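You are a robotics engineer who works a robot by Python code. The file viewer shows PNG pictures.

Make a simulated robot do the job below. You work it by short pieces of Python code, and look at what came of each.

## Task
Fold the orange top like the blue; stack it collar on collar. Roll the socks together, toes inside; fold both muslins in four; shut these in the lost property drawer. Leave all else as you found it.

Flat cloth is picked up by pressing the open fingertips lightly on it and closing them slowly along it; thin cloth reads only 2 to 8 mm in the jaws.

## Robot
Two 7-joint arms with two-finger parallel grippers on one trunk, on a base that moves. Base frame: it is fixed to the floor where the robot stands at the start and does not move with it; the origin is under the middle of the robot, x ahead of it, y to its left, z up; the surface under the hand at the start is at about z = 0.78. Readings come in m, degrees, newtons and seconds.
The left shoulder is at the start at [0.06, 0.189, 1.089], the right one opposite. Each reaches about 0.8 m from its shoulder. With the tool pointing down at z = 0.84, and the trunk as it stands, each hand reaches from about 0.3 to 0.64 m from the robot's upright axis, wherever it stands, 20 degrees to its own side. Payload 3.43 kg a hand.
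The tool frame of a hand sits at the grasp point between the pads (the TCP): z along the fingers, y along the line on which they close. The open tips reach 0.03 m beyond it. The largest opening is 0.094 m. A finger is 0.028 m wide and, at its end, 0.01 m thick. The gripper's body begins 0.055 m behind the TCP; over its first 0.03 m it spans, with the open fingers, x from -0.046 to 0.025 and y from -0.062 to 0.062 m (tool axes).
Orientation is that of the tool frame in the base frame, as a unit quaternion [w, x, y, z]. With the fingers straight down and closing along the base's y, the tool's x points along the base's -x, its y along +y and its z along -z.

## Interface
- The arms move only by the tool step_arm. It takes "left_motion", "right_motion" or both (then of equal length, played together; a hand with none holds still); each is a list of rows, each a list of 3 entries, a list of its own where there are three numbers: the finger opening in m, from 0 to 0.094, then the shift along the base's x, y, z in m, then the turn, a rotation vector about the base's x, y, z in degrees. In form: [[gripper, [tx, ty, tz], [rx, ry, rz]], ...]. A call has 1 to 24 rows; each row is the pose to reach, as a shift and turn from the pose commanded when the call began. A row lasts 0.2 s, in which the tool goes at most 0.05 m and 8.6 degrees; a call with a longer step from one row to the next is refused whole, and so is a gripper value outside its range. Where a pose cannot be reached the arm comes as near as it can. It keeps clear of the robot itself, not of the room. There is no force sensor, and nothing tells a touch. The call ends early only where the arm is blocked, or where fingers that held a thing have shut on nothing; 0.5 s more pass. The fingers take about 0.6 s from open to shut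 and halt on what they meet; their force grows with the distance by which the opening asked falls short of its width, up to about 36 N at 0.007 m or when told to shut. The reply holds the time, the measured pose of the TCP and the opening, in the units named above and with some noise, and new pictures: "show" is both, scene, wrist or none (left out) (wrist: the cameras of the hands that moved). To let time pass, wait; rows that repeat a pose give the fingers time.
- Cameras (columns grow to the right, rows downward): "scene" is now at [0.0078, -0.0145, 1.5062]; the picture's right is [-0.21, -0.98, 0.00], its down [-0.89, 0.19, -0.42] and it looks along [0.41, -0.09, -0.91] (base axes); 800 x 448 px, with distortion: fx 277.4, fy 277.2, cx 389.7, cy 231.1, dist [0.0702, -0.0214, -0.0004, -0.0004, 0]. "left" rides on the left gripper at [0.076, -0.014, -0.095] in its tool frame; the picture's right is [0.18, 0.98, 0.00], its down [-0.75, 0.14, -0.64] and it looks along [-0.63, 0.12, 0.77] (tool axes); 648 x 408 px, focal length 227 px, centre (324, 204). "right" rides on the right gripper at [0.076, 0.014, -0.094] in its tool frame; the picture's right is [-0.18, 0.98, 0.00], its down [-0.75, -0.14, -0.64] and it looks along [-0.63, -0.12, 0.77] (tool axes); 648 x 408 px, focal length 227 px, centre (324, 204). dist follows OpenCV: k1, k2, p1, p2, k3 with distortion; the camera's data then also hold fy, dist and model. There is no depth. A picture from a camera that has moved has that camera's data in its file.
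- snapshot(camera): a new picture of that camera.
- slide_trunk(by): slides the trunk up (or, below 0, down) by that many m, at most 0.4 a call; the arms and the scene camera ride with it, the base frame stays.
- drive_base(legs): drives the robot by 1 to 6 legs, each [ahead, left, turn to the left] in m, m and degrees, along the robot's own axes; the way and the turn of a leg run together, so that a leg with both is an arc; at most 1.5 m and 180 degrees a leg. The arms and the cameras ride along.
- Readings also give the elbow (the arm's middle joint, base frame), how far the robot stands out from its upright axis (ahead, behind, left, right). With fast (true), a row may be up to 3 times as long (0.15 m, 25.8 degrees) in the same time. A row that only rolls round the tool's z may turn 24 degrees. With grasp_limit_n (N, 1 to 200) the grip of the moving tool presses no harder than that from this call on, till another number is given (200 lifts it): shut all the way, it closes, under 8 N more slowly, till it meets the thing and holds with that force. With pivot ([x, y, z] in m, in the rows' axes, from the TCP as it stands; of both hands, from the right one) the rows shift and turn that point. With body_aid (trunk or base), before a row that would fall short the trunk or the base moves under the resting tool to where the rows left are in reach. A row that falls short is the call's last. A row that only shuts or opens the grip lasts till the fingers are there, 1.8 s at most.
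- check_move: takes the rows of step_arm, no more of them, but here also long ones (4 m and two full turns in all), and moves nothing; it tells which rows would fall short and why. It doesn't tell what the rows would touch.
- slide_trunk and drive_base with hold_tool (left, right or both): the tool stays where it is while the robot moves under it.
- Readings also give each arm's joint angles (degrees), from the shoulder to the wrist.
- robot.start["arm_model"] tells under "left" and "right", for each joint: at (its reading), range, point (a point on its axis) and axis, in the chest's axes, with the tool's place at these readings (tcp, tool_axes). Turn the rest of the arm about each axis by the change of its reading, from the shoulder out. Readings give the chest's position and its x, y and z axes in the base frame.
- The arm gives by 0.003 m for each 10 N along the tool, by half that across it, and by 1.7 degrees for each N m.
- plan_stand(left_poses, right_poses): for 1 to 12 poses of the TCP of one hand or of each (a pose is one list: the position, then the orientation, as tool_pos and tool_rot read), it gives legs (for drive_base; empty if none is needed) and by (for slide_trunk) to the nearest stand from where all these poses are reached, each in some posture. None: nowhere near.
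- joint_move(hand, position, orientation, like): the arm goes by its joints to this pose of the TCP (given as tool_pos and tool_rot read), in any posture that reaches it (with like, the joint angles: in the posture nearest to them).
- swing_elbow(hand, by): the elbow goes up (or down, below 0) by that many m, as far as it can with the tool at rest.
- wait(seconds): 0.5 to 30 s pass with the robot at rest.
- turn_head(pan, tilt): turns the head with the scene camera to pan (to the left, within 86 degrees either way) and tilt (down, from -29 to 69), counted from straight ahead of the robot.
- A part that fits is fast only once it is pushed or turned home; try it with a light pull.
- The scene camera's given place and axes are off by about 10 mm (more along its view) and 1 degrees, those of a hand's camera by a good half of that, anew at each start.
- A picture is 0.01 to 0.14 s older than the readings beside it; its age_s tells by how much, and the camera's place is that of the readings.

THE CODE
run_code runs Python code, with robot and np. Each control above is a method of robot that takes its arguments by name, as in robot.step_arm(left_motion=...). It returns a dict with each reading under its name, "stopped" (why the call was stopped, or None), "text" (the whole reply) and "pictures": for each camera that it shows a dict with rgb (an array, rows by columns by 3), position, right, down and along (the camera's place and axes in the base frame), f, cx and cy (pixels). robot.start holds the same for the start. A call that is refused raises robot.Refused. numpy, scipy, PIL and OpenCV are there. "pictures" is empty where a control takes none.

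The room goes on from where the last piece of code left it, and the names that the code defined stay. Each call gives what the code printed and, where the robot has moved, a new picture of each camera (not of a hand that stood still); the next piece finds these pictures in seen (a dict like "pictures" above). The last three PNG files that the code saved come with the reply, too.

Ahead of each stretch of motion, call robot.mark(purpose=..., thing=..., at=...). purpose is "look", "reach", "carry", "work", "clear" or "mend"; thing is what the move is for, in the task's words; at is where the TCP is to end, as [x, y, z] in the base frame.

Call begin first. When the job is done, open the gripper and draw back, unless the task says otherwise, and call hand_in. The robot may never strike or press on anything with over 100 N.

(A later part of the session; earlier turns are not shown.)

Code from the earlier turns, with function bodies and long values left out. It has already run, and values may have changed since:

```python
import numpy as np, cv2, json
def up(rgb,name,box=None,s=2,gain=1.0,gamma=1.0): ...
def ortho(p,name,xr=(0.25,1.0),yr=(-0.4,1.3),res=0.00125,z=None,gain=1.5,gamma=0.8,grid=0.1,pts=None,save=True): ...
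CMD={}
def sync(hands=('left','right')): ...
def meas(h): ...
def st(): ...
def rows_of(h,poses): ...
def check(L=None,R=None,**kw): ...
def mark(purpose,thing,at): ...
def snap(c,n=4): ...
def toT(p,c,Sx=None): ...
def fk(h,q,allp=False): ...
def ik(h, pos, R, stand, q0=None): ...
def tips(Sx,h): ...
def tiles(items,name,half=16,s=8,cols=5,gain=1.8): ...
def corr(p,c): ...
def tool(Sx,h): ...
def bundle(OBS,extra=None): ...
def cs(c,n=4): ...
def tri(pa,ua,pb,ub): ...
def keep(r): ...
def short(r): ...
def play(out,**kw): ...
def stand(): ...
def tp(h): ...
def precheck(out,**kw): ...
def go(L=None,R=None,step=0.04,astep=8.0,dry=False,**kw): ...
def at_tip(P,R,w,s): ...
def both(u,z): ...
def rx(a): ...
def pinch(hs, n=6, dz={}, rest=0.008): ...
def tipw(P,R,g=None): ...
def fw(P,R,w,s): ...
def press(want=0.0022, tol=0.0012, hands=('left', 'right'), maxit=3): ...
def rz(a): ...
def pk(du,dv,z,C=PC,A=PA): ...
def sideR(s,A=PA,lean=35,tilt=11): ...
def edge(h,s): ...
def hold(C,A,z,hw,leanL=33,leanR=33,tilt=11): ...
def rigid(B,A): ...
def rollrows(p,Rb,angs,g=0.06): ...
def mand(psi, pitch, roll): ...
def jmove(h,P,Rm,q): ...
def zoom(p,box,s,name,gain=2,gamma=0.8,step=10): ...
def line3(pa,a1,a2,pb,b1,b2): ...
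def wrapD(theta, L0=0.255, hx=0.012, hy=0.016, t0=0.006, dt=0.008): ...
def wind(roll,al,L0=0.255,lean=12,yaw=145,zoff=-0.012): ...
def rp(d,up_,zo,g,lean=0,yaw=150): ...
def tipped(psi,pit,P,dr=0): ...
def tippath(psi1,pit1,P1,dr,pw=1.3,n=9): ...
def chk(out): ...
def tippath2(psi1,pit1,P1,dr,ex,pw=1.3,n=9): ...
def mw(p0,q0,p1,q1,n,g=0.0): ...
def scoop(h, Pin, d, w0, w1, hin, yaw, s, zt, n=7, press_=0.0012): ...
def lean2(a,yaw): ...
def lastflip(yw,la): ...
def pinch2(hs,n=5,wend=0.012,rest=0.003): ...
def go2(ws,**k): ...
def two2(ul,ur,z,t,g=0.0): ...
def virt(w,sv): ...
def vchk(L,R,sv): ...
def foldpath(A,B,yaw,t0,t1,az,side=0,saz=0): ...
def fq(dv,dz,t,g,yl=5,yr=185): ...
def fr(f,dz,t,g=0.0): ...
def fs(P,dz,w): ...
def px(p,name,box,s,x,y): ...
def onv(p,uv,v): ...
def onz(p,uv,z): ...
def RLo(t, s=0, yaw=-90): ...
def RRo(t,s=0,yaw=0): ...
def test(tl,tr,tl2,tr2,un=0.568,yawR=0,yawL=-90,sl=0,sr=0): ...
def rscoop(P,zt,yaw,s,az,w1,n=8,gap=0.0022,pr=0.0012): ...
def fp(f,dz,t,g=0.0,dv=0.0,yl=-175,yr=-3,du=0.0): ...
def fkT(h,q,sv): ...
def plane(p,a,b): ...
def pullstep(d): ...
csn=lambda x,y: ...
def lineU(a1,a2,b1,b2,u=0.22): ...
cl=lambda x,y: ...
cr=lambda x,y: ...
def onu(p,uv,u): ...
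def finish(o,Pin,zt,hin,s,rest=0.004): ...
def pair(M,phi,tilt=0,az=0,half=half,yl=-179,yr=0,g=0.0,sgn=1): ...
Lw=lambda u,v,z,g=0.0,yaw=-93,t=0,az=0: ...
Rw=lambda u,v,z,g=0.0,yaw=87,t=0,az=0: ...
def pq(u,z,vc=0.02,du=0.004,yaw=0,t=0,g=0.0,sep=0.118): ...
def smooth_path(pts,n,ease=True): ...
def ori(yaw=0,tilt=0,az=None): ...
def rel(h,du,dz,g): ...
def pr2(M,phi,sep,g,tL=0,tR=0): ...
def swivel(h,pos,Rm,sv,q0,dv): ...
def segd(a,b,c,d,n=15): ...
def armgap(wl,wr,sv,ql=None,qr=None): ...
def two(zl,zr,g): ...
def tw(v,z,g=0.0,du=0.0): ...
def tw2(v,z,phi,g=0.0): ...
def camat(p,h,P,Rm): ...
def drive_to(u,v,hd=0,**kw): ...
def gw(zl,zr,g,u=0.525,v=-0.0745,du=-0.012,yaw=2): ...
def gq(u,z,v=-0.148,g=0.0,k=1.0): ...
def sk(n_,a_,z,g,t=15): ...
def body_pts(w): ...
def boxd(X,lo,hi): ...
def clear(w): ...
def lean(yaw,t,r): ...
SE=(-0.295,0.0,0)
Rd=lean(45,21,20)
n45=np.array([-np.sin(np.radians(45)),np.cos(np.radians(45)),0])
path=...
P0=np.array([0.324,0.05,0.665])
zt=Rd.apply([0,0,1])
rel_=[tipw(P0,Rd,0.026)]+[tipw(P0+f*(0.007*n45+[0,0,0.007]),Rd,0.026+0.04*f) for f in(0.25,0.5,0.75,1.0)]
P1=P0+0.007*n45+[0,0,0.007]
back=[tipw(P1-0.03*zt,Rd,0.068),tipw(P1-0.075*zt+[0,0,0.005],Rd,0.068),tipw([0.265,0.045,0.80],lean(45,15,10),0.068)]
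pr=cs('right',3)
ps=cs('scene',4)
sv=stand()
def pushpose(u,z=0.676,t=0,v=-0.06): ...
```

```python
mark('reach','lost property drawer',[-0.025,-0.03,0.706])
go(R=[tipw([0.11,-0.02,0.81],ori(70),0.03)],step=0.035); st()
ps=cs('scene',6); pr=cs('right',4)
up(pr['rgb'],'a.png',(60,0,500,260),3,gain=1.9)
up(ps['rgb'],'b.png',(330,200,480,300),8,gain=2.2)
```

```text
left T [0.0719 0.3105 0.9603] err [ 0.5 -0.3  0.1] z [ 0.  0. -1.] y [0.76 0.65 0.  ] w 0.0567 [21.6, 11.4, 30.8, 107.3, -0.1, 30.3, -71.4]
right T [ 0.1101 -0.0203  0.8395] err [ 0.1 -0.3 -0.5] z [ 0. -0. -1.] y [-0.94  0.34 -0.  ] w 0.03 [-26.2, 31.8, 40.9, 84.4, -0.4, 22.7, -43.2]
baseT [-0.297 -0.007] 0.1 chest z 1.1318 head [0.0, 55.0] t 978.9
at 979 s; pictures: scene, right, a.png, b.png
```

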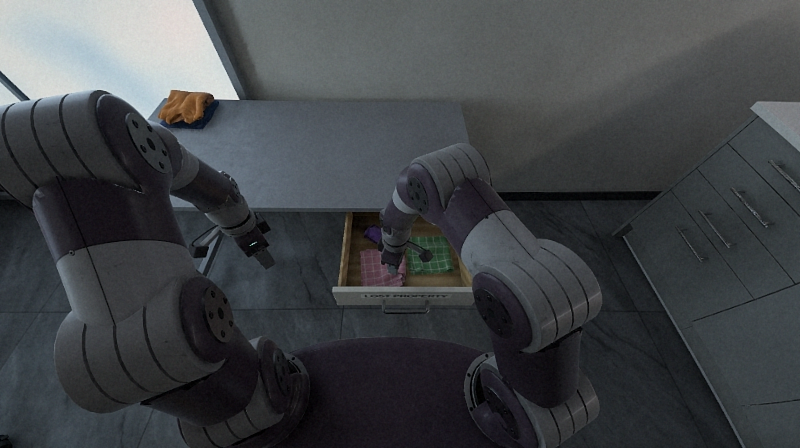

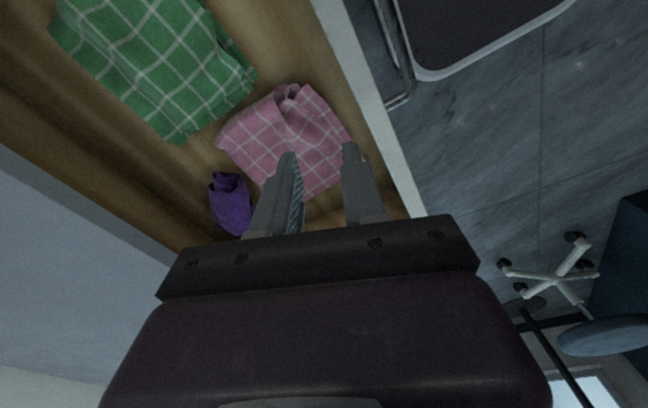

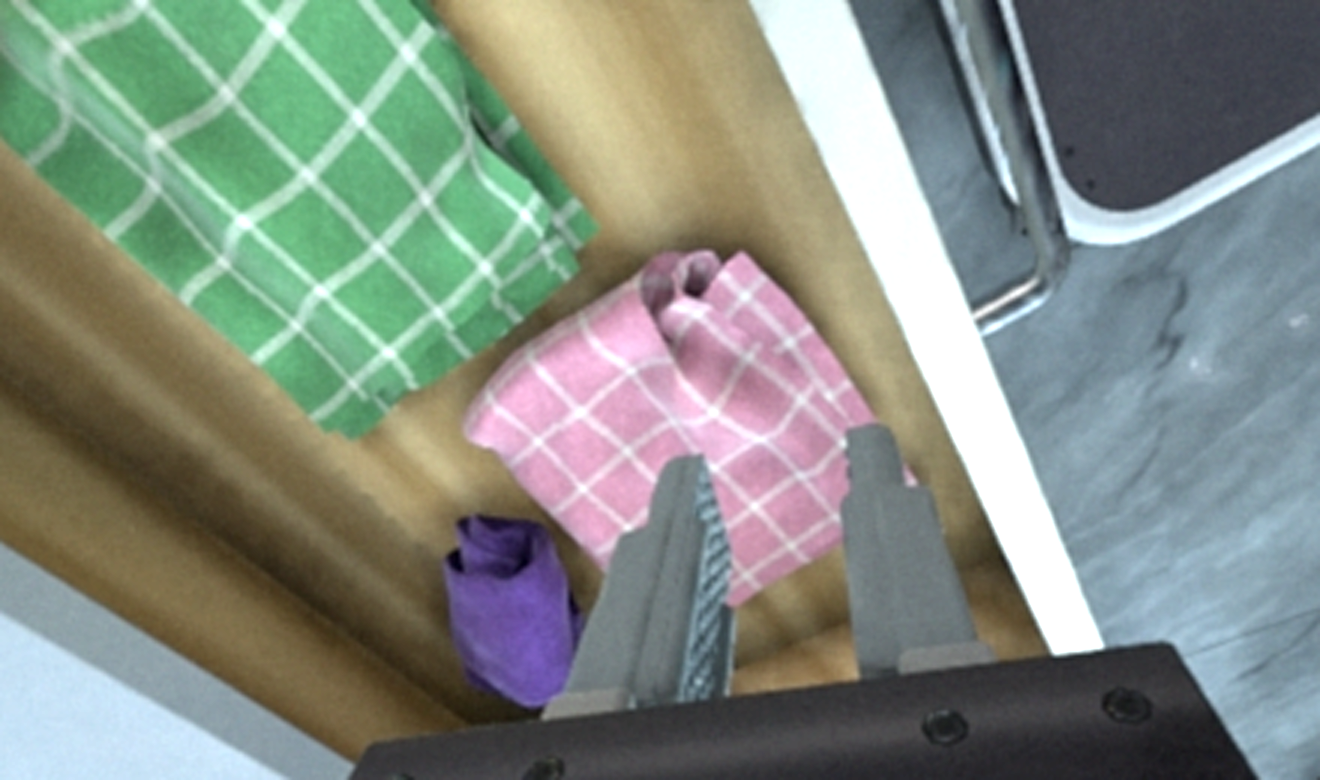

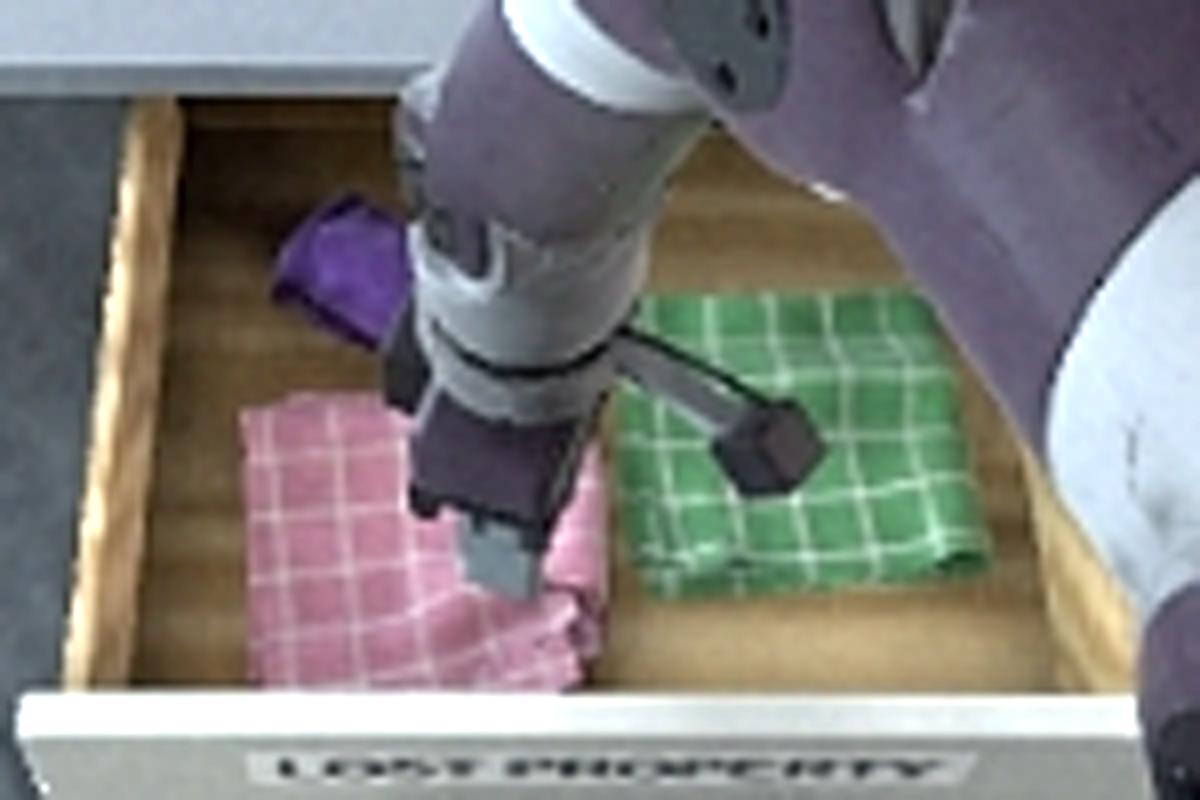

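```python
def zs(x,y): return (330+x/8-0.44,200+y/8-0.44)
def zr(x,y): return (60+x/3-0.33,y/3-0.33)
for nm,a,b in[('arch',(560,592),(655,318)),('inner loop',(572,612),(680,293)),('near hem corner',(583,680),(742,251)),('far fold corner',(603,450),(465,430)),('green nl corner',(655,600),(598,231)),('green fl',(618,297),(357,438))]:
    print(nm,tri(ps,zs(*a),pr,zr(*b)))
up(pr['rgb'],'a.png',(200,60,380,220),7,gain=1.6)
```

```text
arch (array([ 0.16704295, -0.04078337,  0.63627907]), np.float64(0.0025805726468069137))
inner loop (array([ 0.14714956, -0.04576808,  0.65609582]), np.float64(0.000414819464948726))
near hem corner (array([ 0.11596636, -0.04816067,  0.65821384]), np.float64(0.004567742184146475))
far fold corner (array([ 0.16936063, -0.05968152,  0.78142   ]), np.float64(0.02213810449979269))
green nl corner (array([ 0.16567728, -0.0813146 ,  0.6344581 ]), np.float64(0.007565194568802979))
green fl (array([ 0.30475796, -0.06991719,  0.66570155]), np.float64(0.0008410039676394451))
at 979 s; pictures: a.png
```

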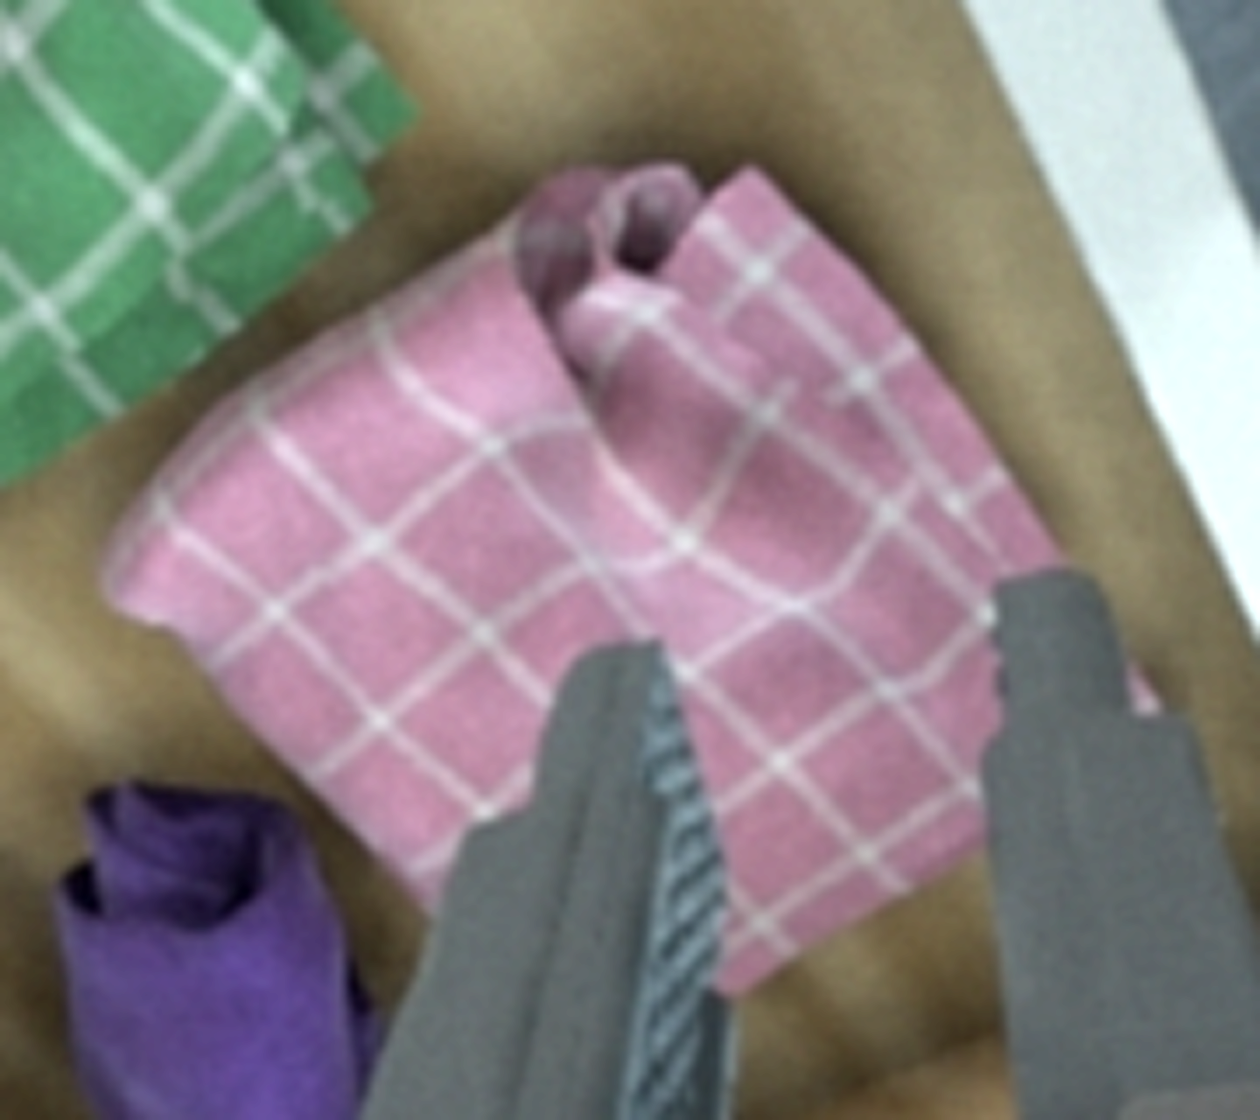

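```python
print('bar',onz(pr,zr(1052,255),0.69),onz(pr,zr(985,60),0.69),'panel top outer',onz(pr,zr(900,130),0.752))
print('bar scene',onz(ps,(406,312),0.69))
go(R=[pushpose(0.03,0.805,v=-0.025),pushpose(-0.018,0.78,v=-0.025),pushpose(-0.022,0.74,v=-0.025)],step=0.03); st()
pr=cs('right',2); up(pr['rgb'],'a.png',(160,0,500,260),3,gain=1.7)
```

```text
bar [0.0214951 0.0027553 0.69     ] [ 0.02344403 -0.0576833   0.69      ] panel top outer [ 0.05594701 -0.06258344  0.752     ]
bar scene [ 0.01020793 -0.05756833  0.69      ]
left T [0.0719 0.3105 0.9603] err [ 0.5 -0.3  0.1] z [ 0.  0. -1.] y [0.76 0.65 0.  ] w 0.0567 [21.6, 14.2, 25.4, 110.8, -0.1, 29.5, -71.4]
right T [-0.0218 -0.0255  0.7701] err [ 0.2 -0.5  0.1] z [ 0. -0. -1.] y [-1. -0. -0.] w 0.0 [-37.7, 24.1, 64.2, 89.7, -0.5, 2.0, -51.6]
baseT [-0.297 -0.007] 0.1 chest z 1.1296 head [0.0, 55.0] t 980.7
at 981 s; pictures: scene, right, a.png
```

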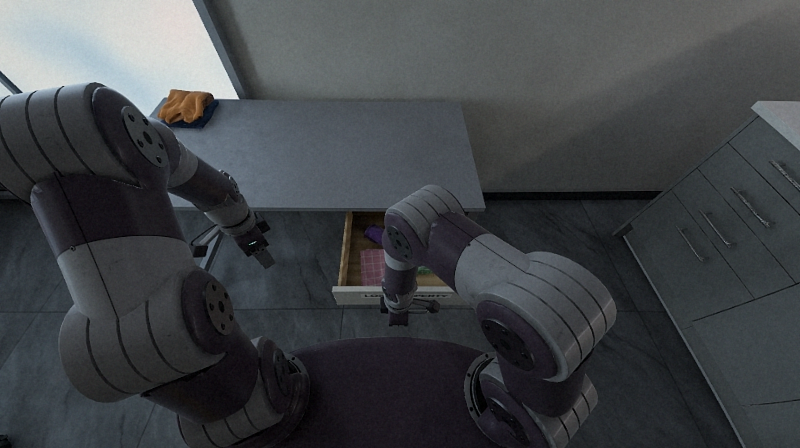

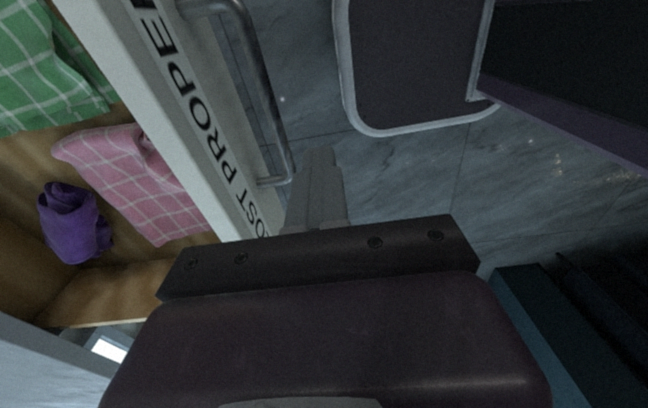

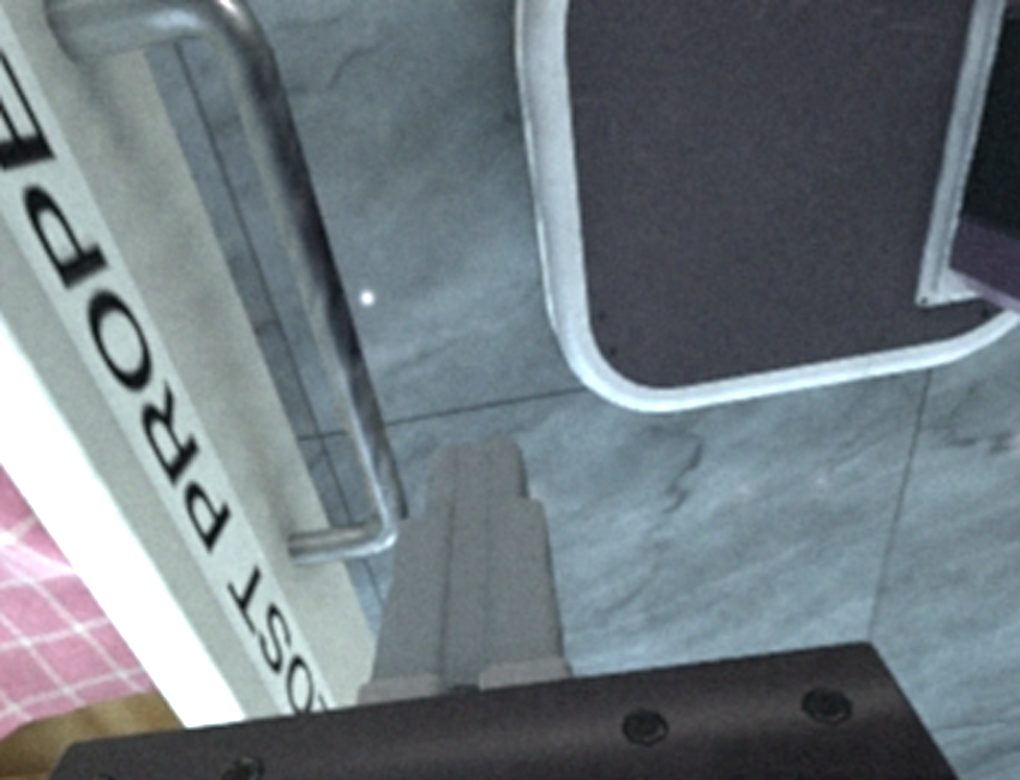

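```python
print('bar',onz(pr,(160+332/3,300/3),0.69),onz(pr,(160+385/3,520/3),0.69))
keep(robot.slide_trunk(by=-0.064)); sync(); st()
mark('work','lost property drawer',[0.298,-0.04,0.706])
us=np.r_[-0.012,-0.004,0.003,0.011,np.arange(0.023,0.262,0.017),0.268]
way=[pushpose(u,0.675,t=max(0,(u-0.08))/0.22*10,v=-0.025-0.015*min(1,0)) for u in us]
go(R=way,step=0.03); st()
ps=cs('scene',2); pr=cs('right',2)
up(pr['rgb'],'a.png',(120,0,500,260),3,gain=1.9)
up(ps['rgb'],'b.png',(320,170,490,280),7,gain=2.0)
```

```text
bar [ 0.01252791 -0.06041925  0.69      ] [0.01707233 0.00597895 0.69      ]
left T [0.0714 0.3106 0.8969] err [0. 0. 0.] z [ 0.  0. -1.] y [0.76 0.65 0.  ] w 0.0567 [21.6, 11.3, 30.8, 107.4, -0.1, 30.4, -71.4]
right T [-0.022  -0.0253  0.7064] err [0. 0. 0.] z [ 0.  0. -1.] y [-1. -0.  0.] w 0.0 [-37.7, 23.9, 65.3, 88.6, -0.2, 2.2, -51.9]
baseT [-0.297 -0.007] 0.1 chest z 1.0676 head [0.0, 55.0] t 982.0
left T [0.0714 0.3107 0.8966] err [-0.   0.1 -0.3] z [ 0.  0. -1.] y [0.76 0.65 0.  ] w 0.0567 [21.7, 11.2, 30.8, 107.5, -0.1, 30.3, -71.5]
right T [ 0.2615 -0.0272  0.7029] err [-2.1 -1.4 -1.8] z [ 0.13  0.03 -0.99] y [-0.99 -0.   -0.13] w 0.0 [-18.5, 61.9, 33.2, 45.6, -2.1, 31.5, -69.7]
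baseT [-0.297 -0.007] 0.1 chest z 1.0674 head [0.0, 55.0] t 986.3
at 986 s; pictures: scene, right, left, a.png, b.png
```

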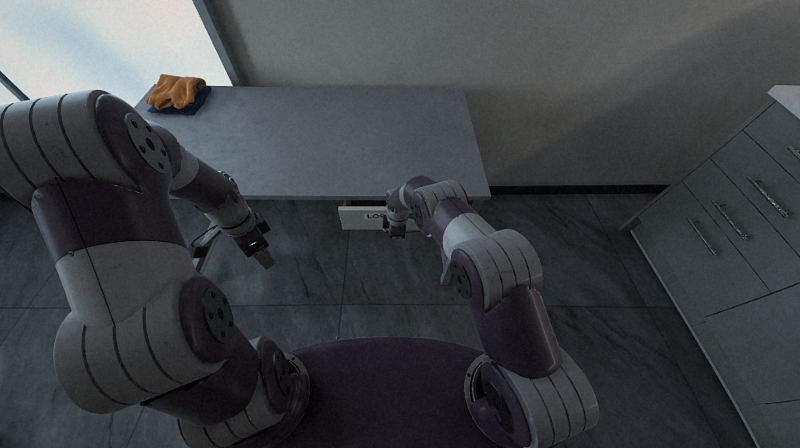

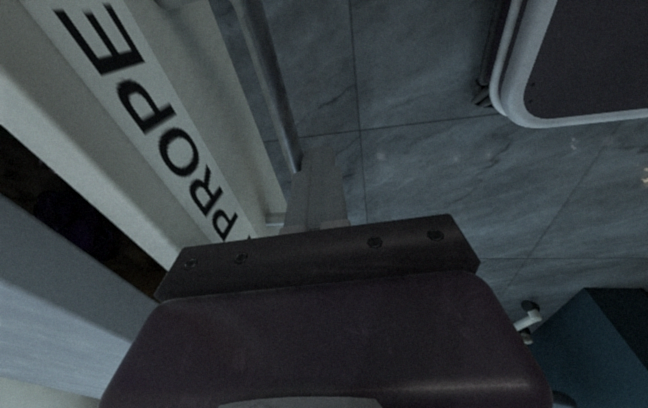

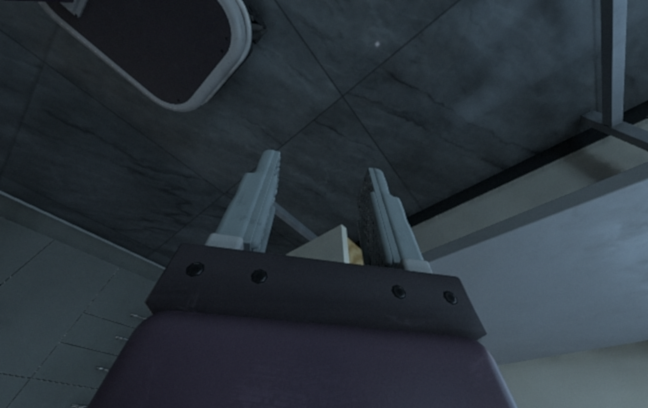

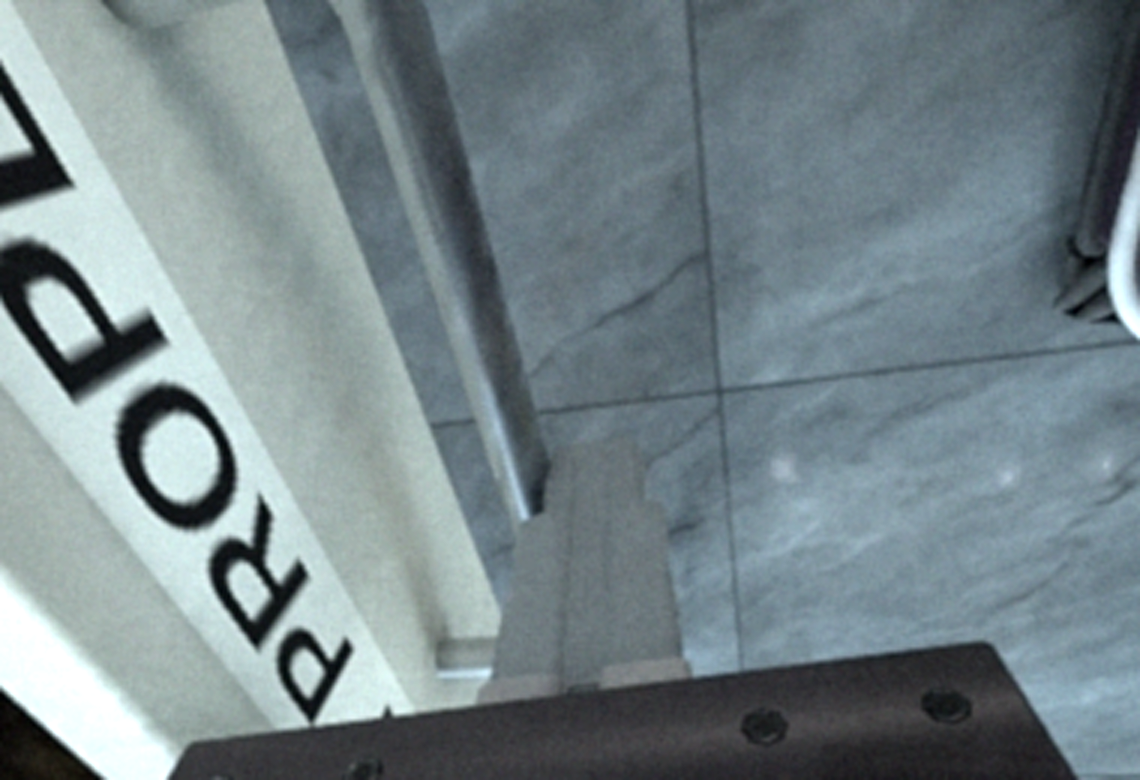

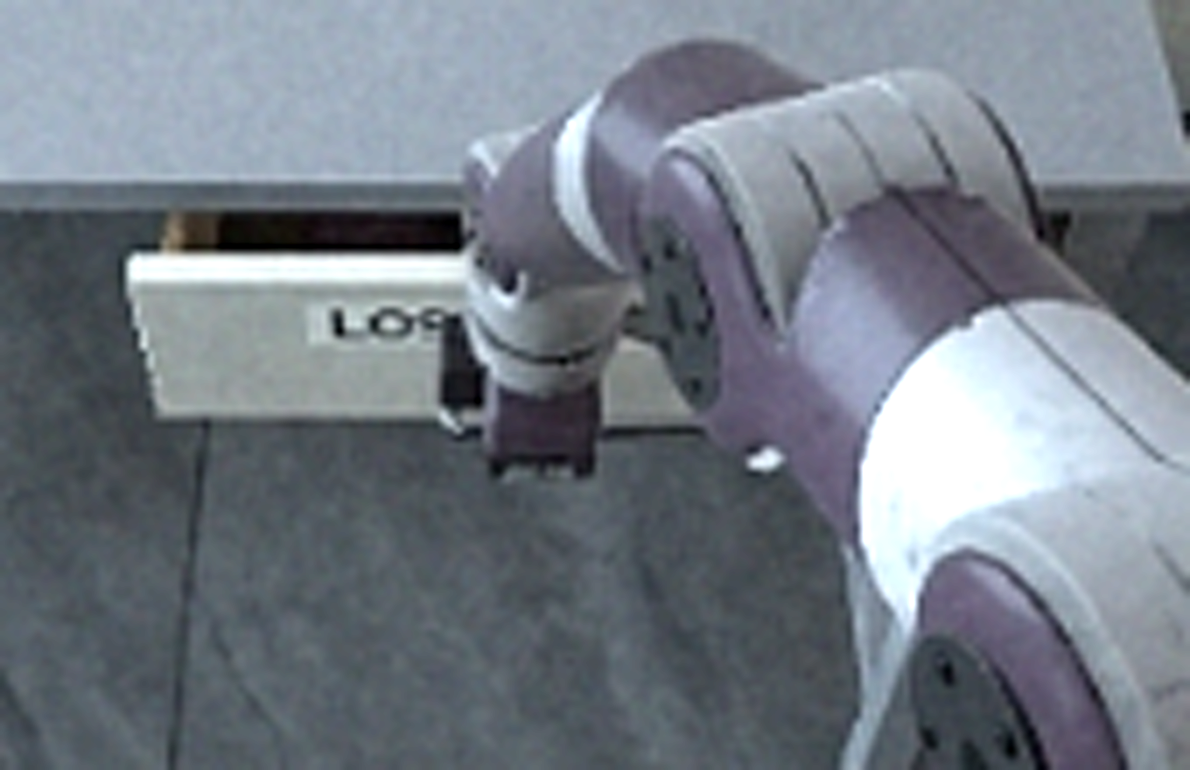

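```python
go(R=[pushpose(0.285,0.675,t=9.5,v=-0.025),pushpose(0.302,0.675,t=10,v=-0.025)],step=[0.012,0.006])
print(meas('right').round(4),((meas('right')-CMD['right'][0])*1000).round(1))
u_=0.302
for i in range(6):
    e=(meas('right')-CMD['right'][0])[0]
    if e<-0.004: break
    u_+=0.004; go(R=[pushpose(u_,0.675,t=10,v=-0.025)],step=0.01)
    print(round(u_,3),meas('right').round(4),((meas('right')-CMD['right'][0])*1000).round(1))
st()
ps=cs('scene',2); pr=cs('right',2)
up(pr['rgb'],'a.png',(0,0,420,330),3,gain=1.9)
up(ps['rgb'],'b.png',(320,170,490,280),7,gain=2.0)
```

```text
[ 0.2953 -0.027   0.7029] [-1.6 -1.1 -1.6]
0.306 [ 0.2999 -0.0271  0.7028] [-0.9 -1.2 -1.7]
0.31 [ 0.3035 -0.027   0.7028] [-1.3 -1.1 -1.7]
0.314 [ 0.3055 -0.0274  0.7029] [-3.4 -1.5 -1.6]
0.318 [ 0.3058 -0.0273  0.703 ] [-7.1 -1.4 -1.5]
left T [0.0703 0.3101 0.8971] err [-1.1 -0.5  0.2] z [ 0.  0. -1.] y [0.76 0.65 0.  ] w 0.0567 [21.6, 11.4, 30.8, 107.4, -0.1, 30.3, -71.4]
right T [ 0.3058 -0.0273  0.703 ] err [-7.1 -1.4 -1.5] z [ 0.15  0.03 -0.99] y [-0.99 -0.   -0.15] w 0.0 [-17.0, 74.9, 21.9, 34.1, -1.5, 40.4, -72.0]
baseT [-0.297 -0.008] 0.1 chest z 1.0675 head [0.0, 55.0] t 989.9
at 990 s; pictures: scene, right, a.png, b.png
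```

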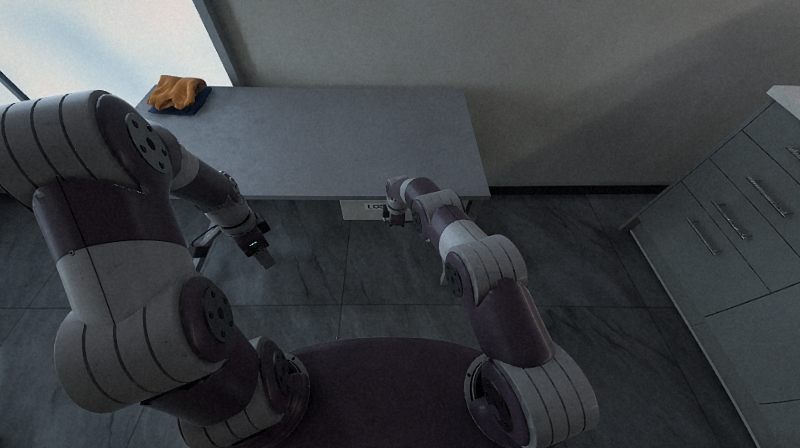

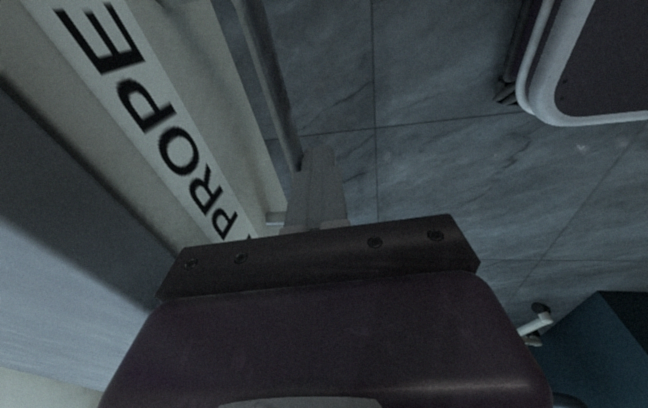

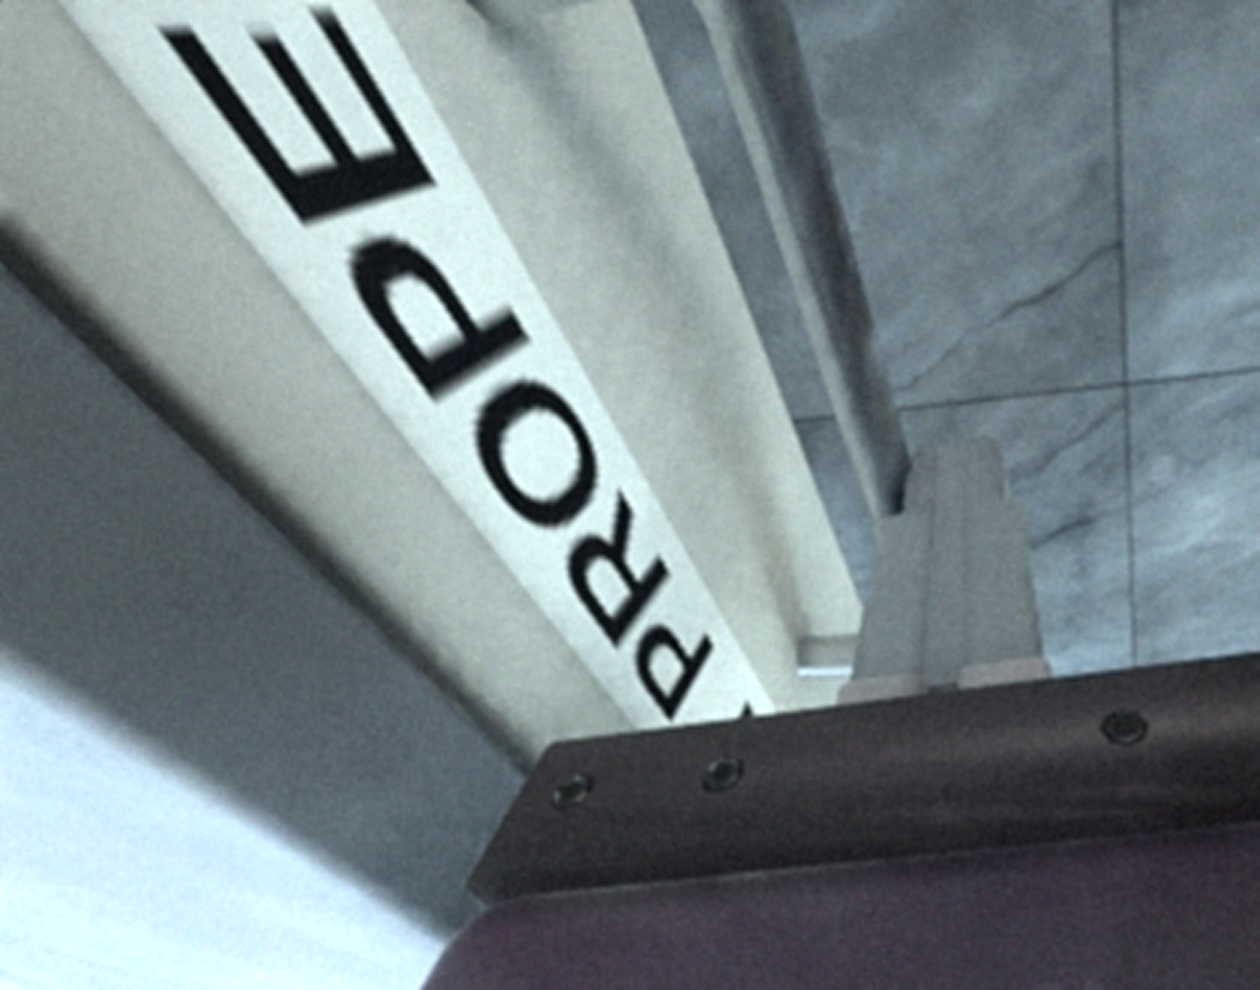

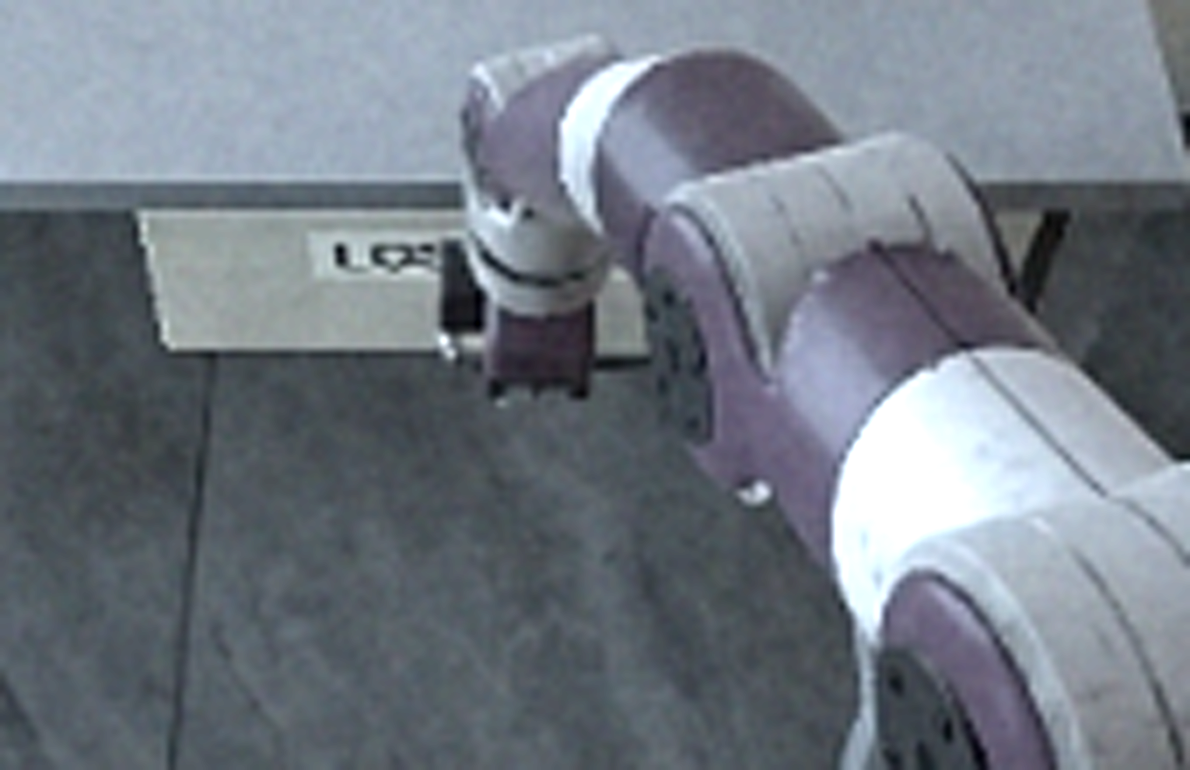

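```python
mark('clear','lost property drawer',[0.09,-0.27,0.88])
go(R=[pushpose(0.28,0.677,t=9,v=-0.027),tipw([0.21,-0.09,0.74],ori(80,4,10),0.03),tipw([0.09,-0.27,0.85],ori(55),0.08)],step=[0.02,0.035,0.04]); st()
ps=cs('scene',12)
up(ps['rgb'],'a.png',(125,60,235,130),10,gain=1.8)
up(ps['rgb'],'b.png',(320,170,490,280),7,gain=2.0)
ortho(ps,'c.png',xr=(0.68,1.06),yr=(0.68,1.08),res=0.0005,z=0.80,gain=1.8,grid=0.1)
```

```text
left T [0.0719 0.3097 0.8965] err [ 0.5 -0.9 -0.4] z [ 0.  0. -1.] y [0.76 0.65 0.  ] w 0.0567 [21.6, 11.0, 30.5, 107.4, -0.1, 31.0, -71.4]
right T [ 0.0896 -0.2704  0.8793] err [-0.4 -0.4 -0.7] z [-0.  0. -1.] y [-0.82  0.57  0.  ] w 0.0802 [14.1, 3.9, 48.0, 95.2, 0.5, 32.9, -69.3]
baseT [-0.297 -0.007] 0.1 chest z 1.0639 head [0.0, 55.0] t 992.9
at 993 s; pictures: scene, right, a.png, b.png, c.png
```

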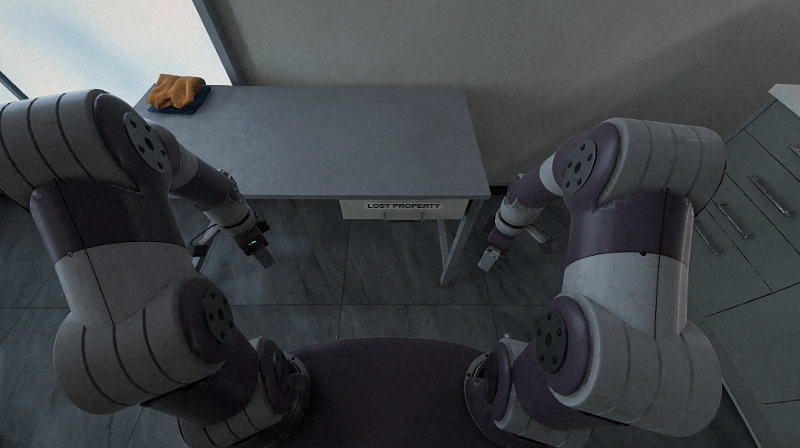

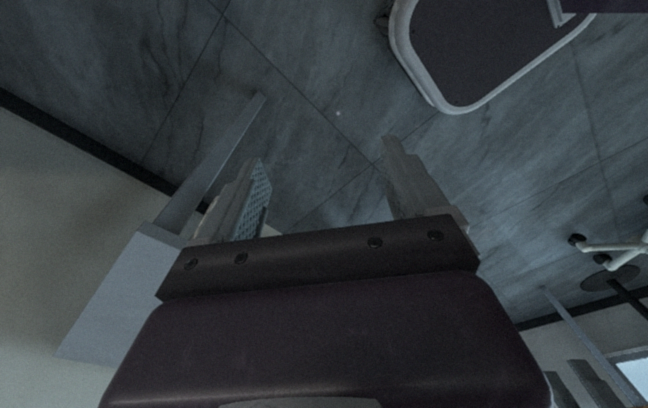

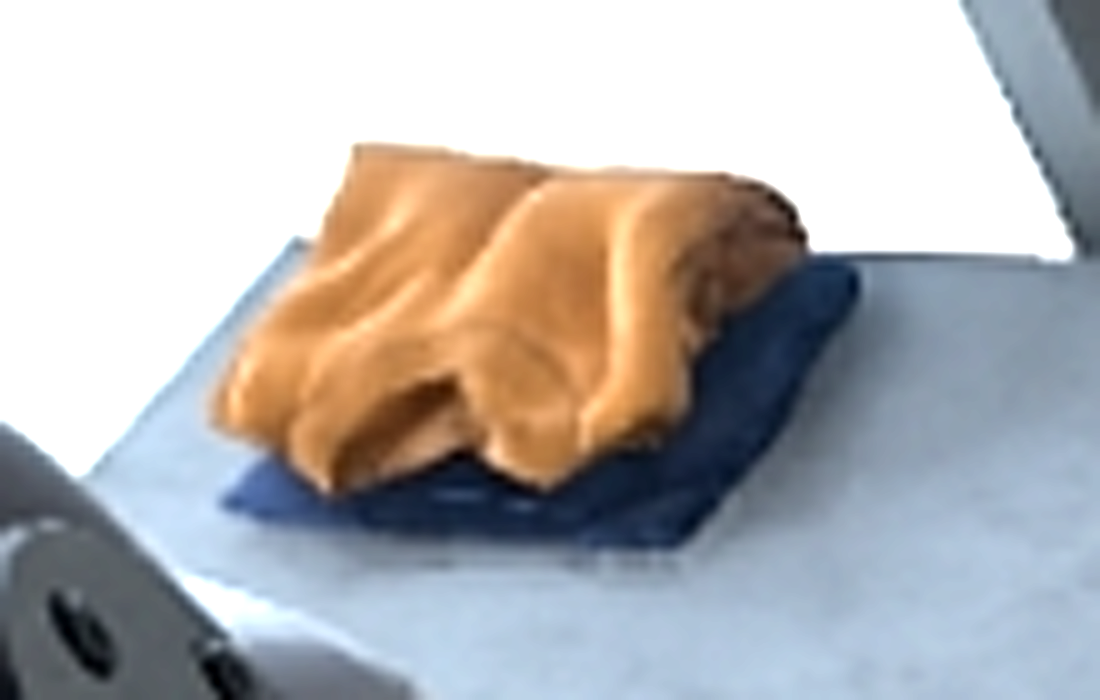

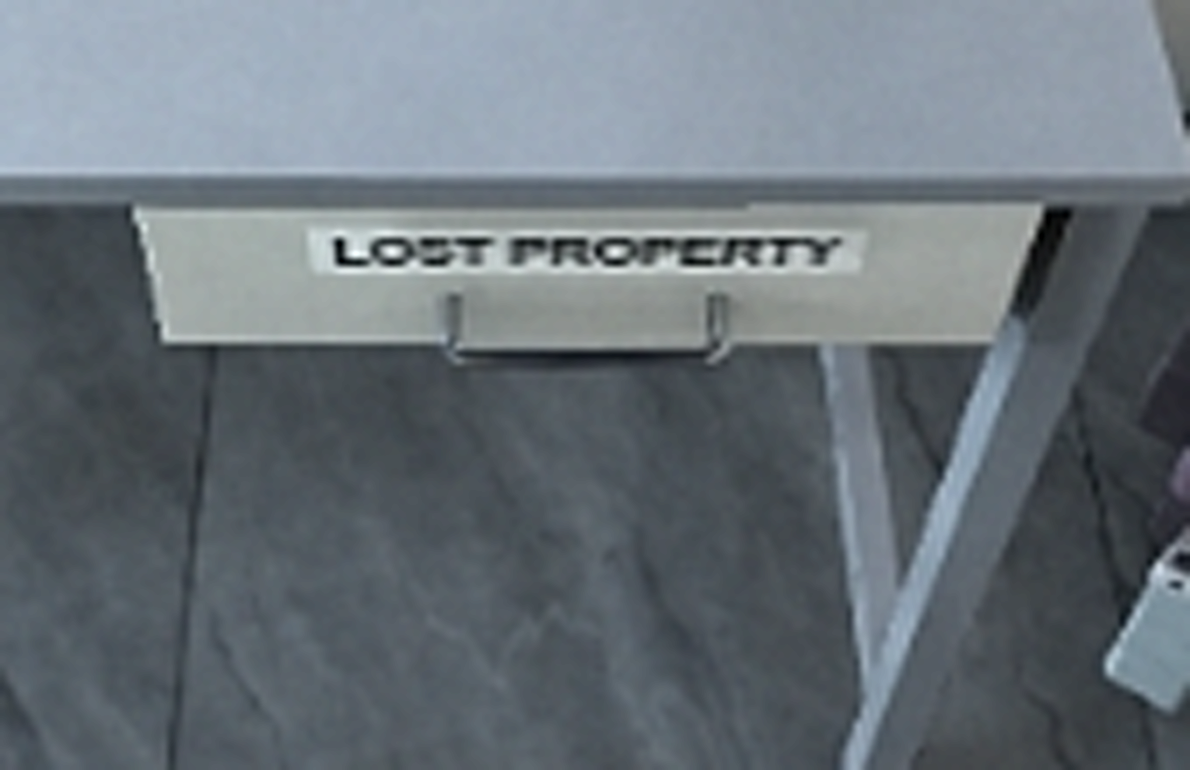

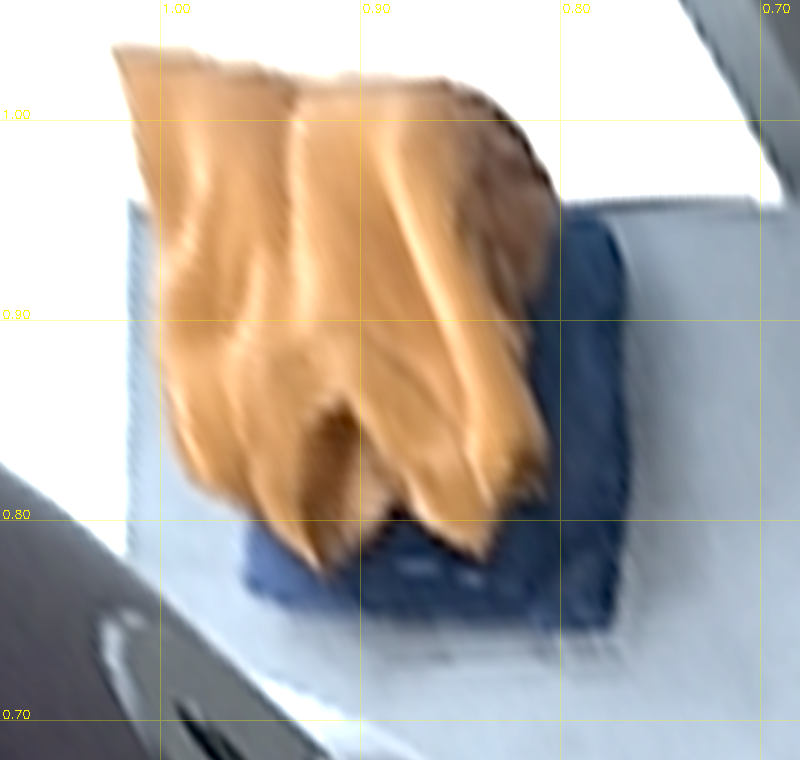

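Request:
hand_in()

```text
Handed in.
```

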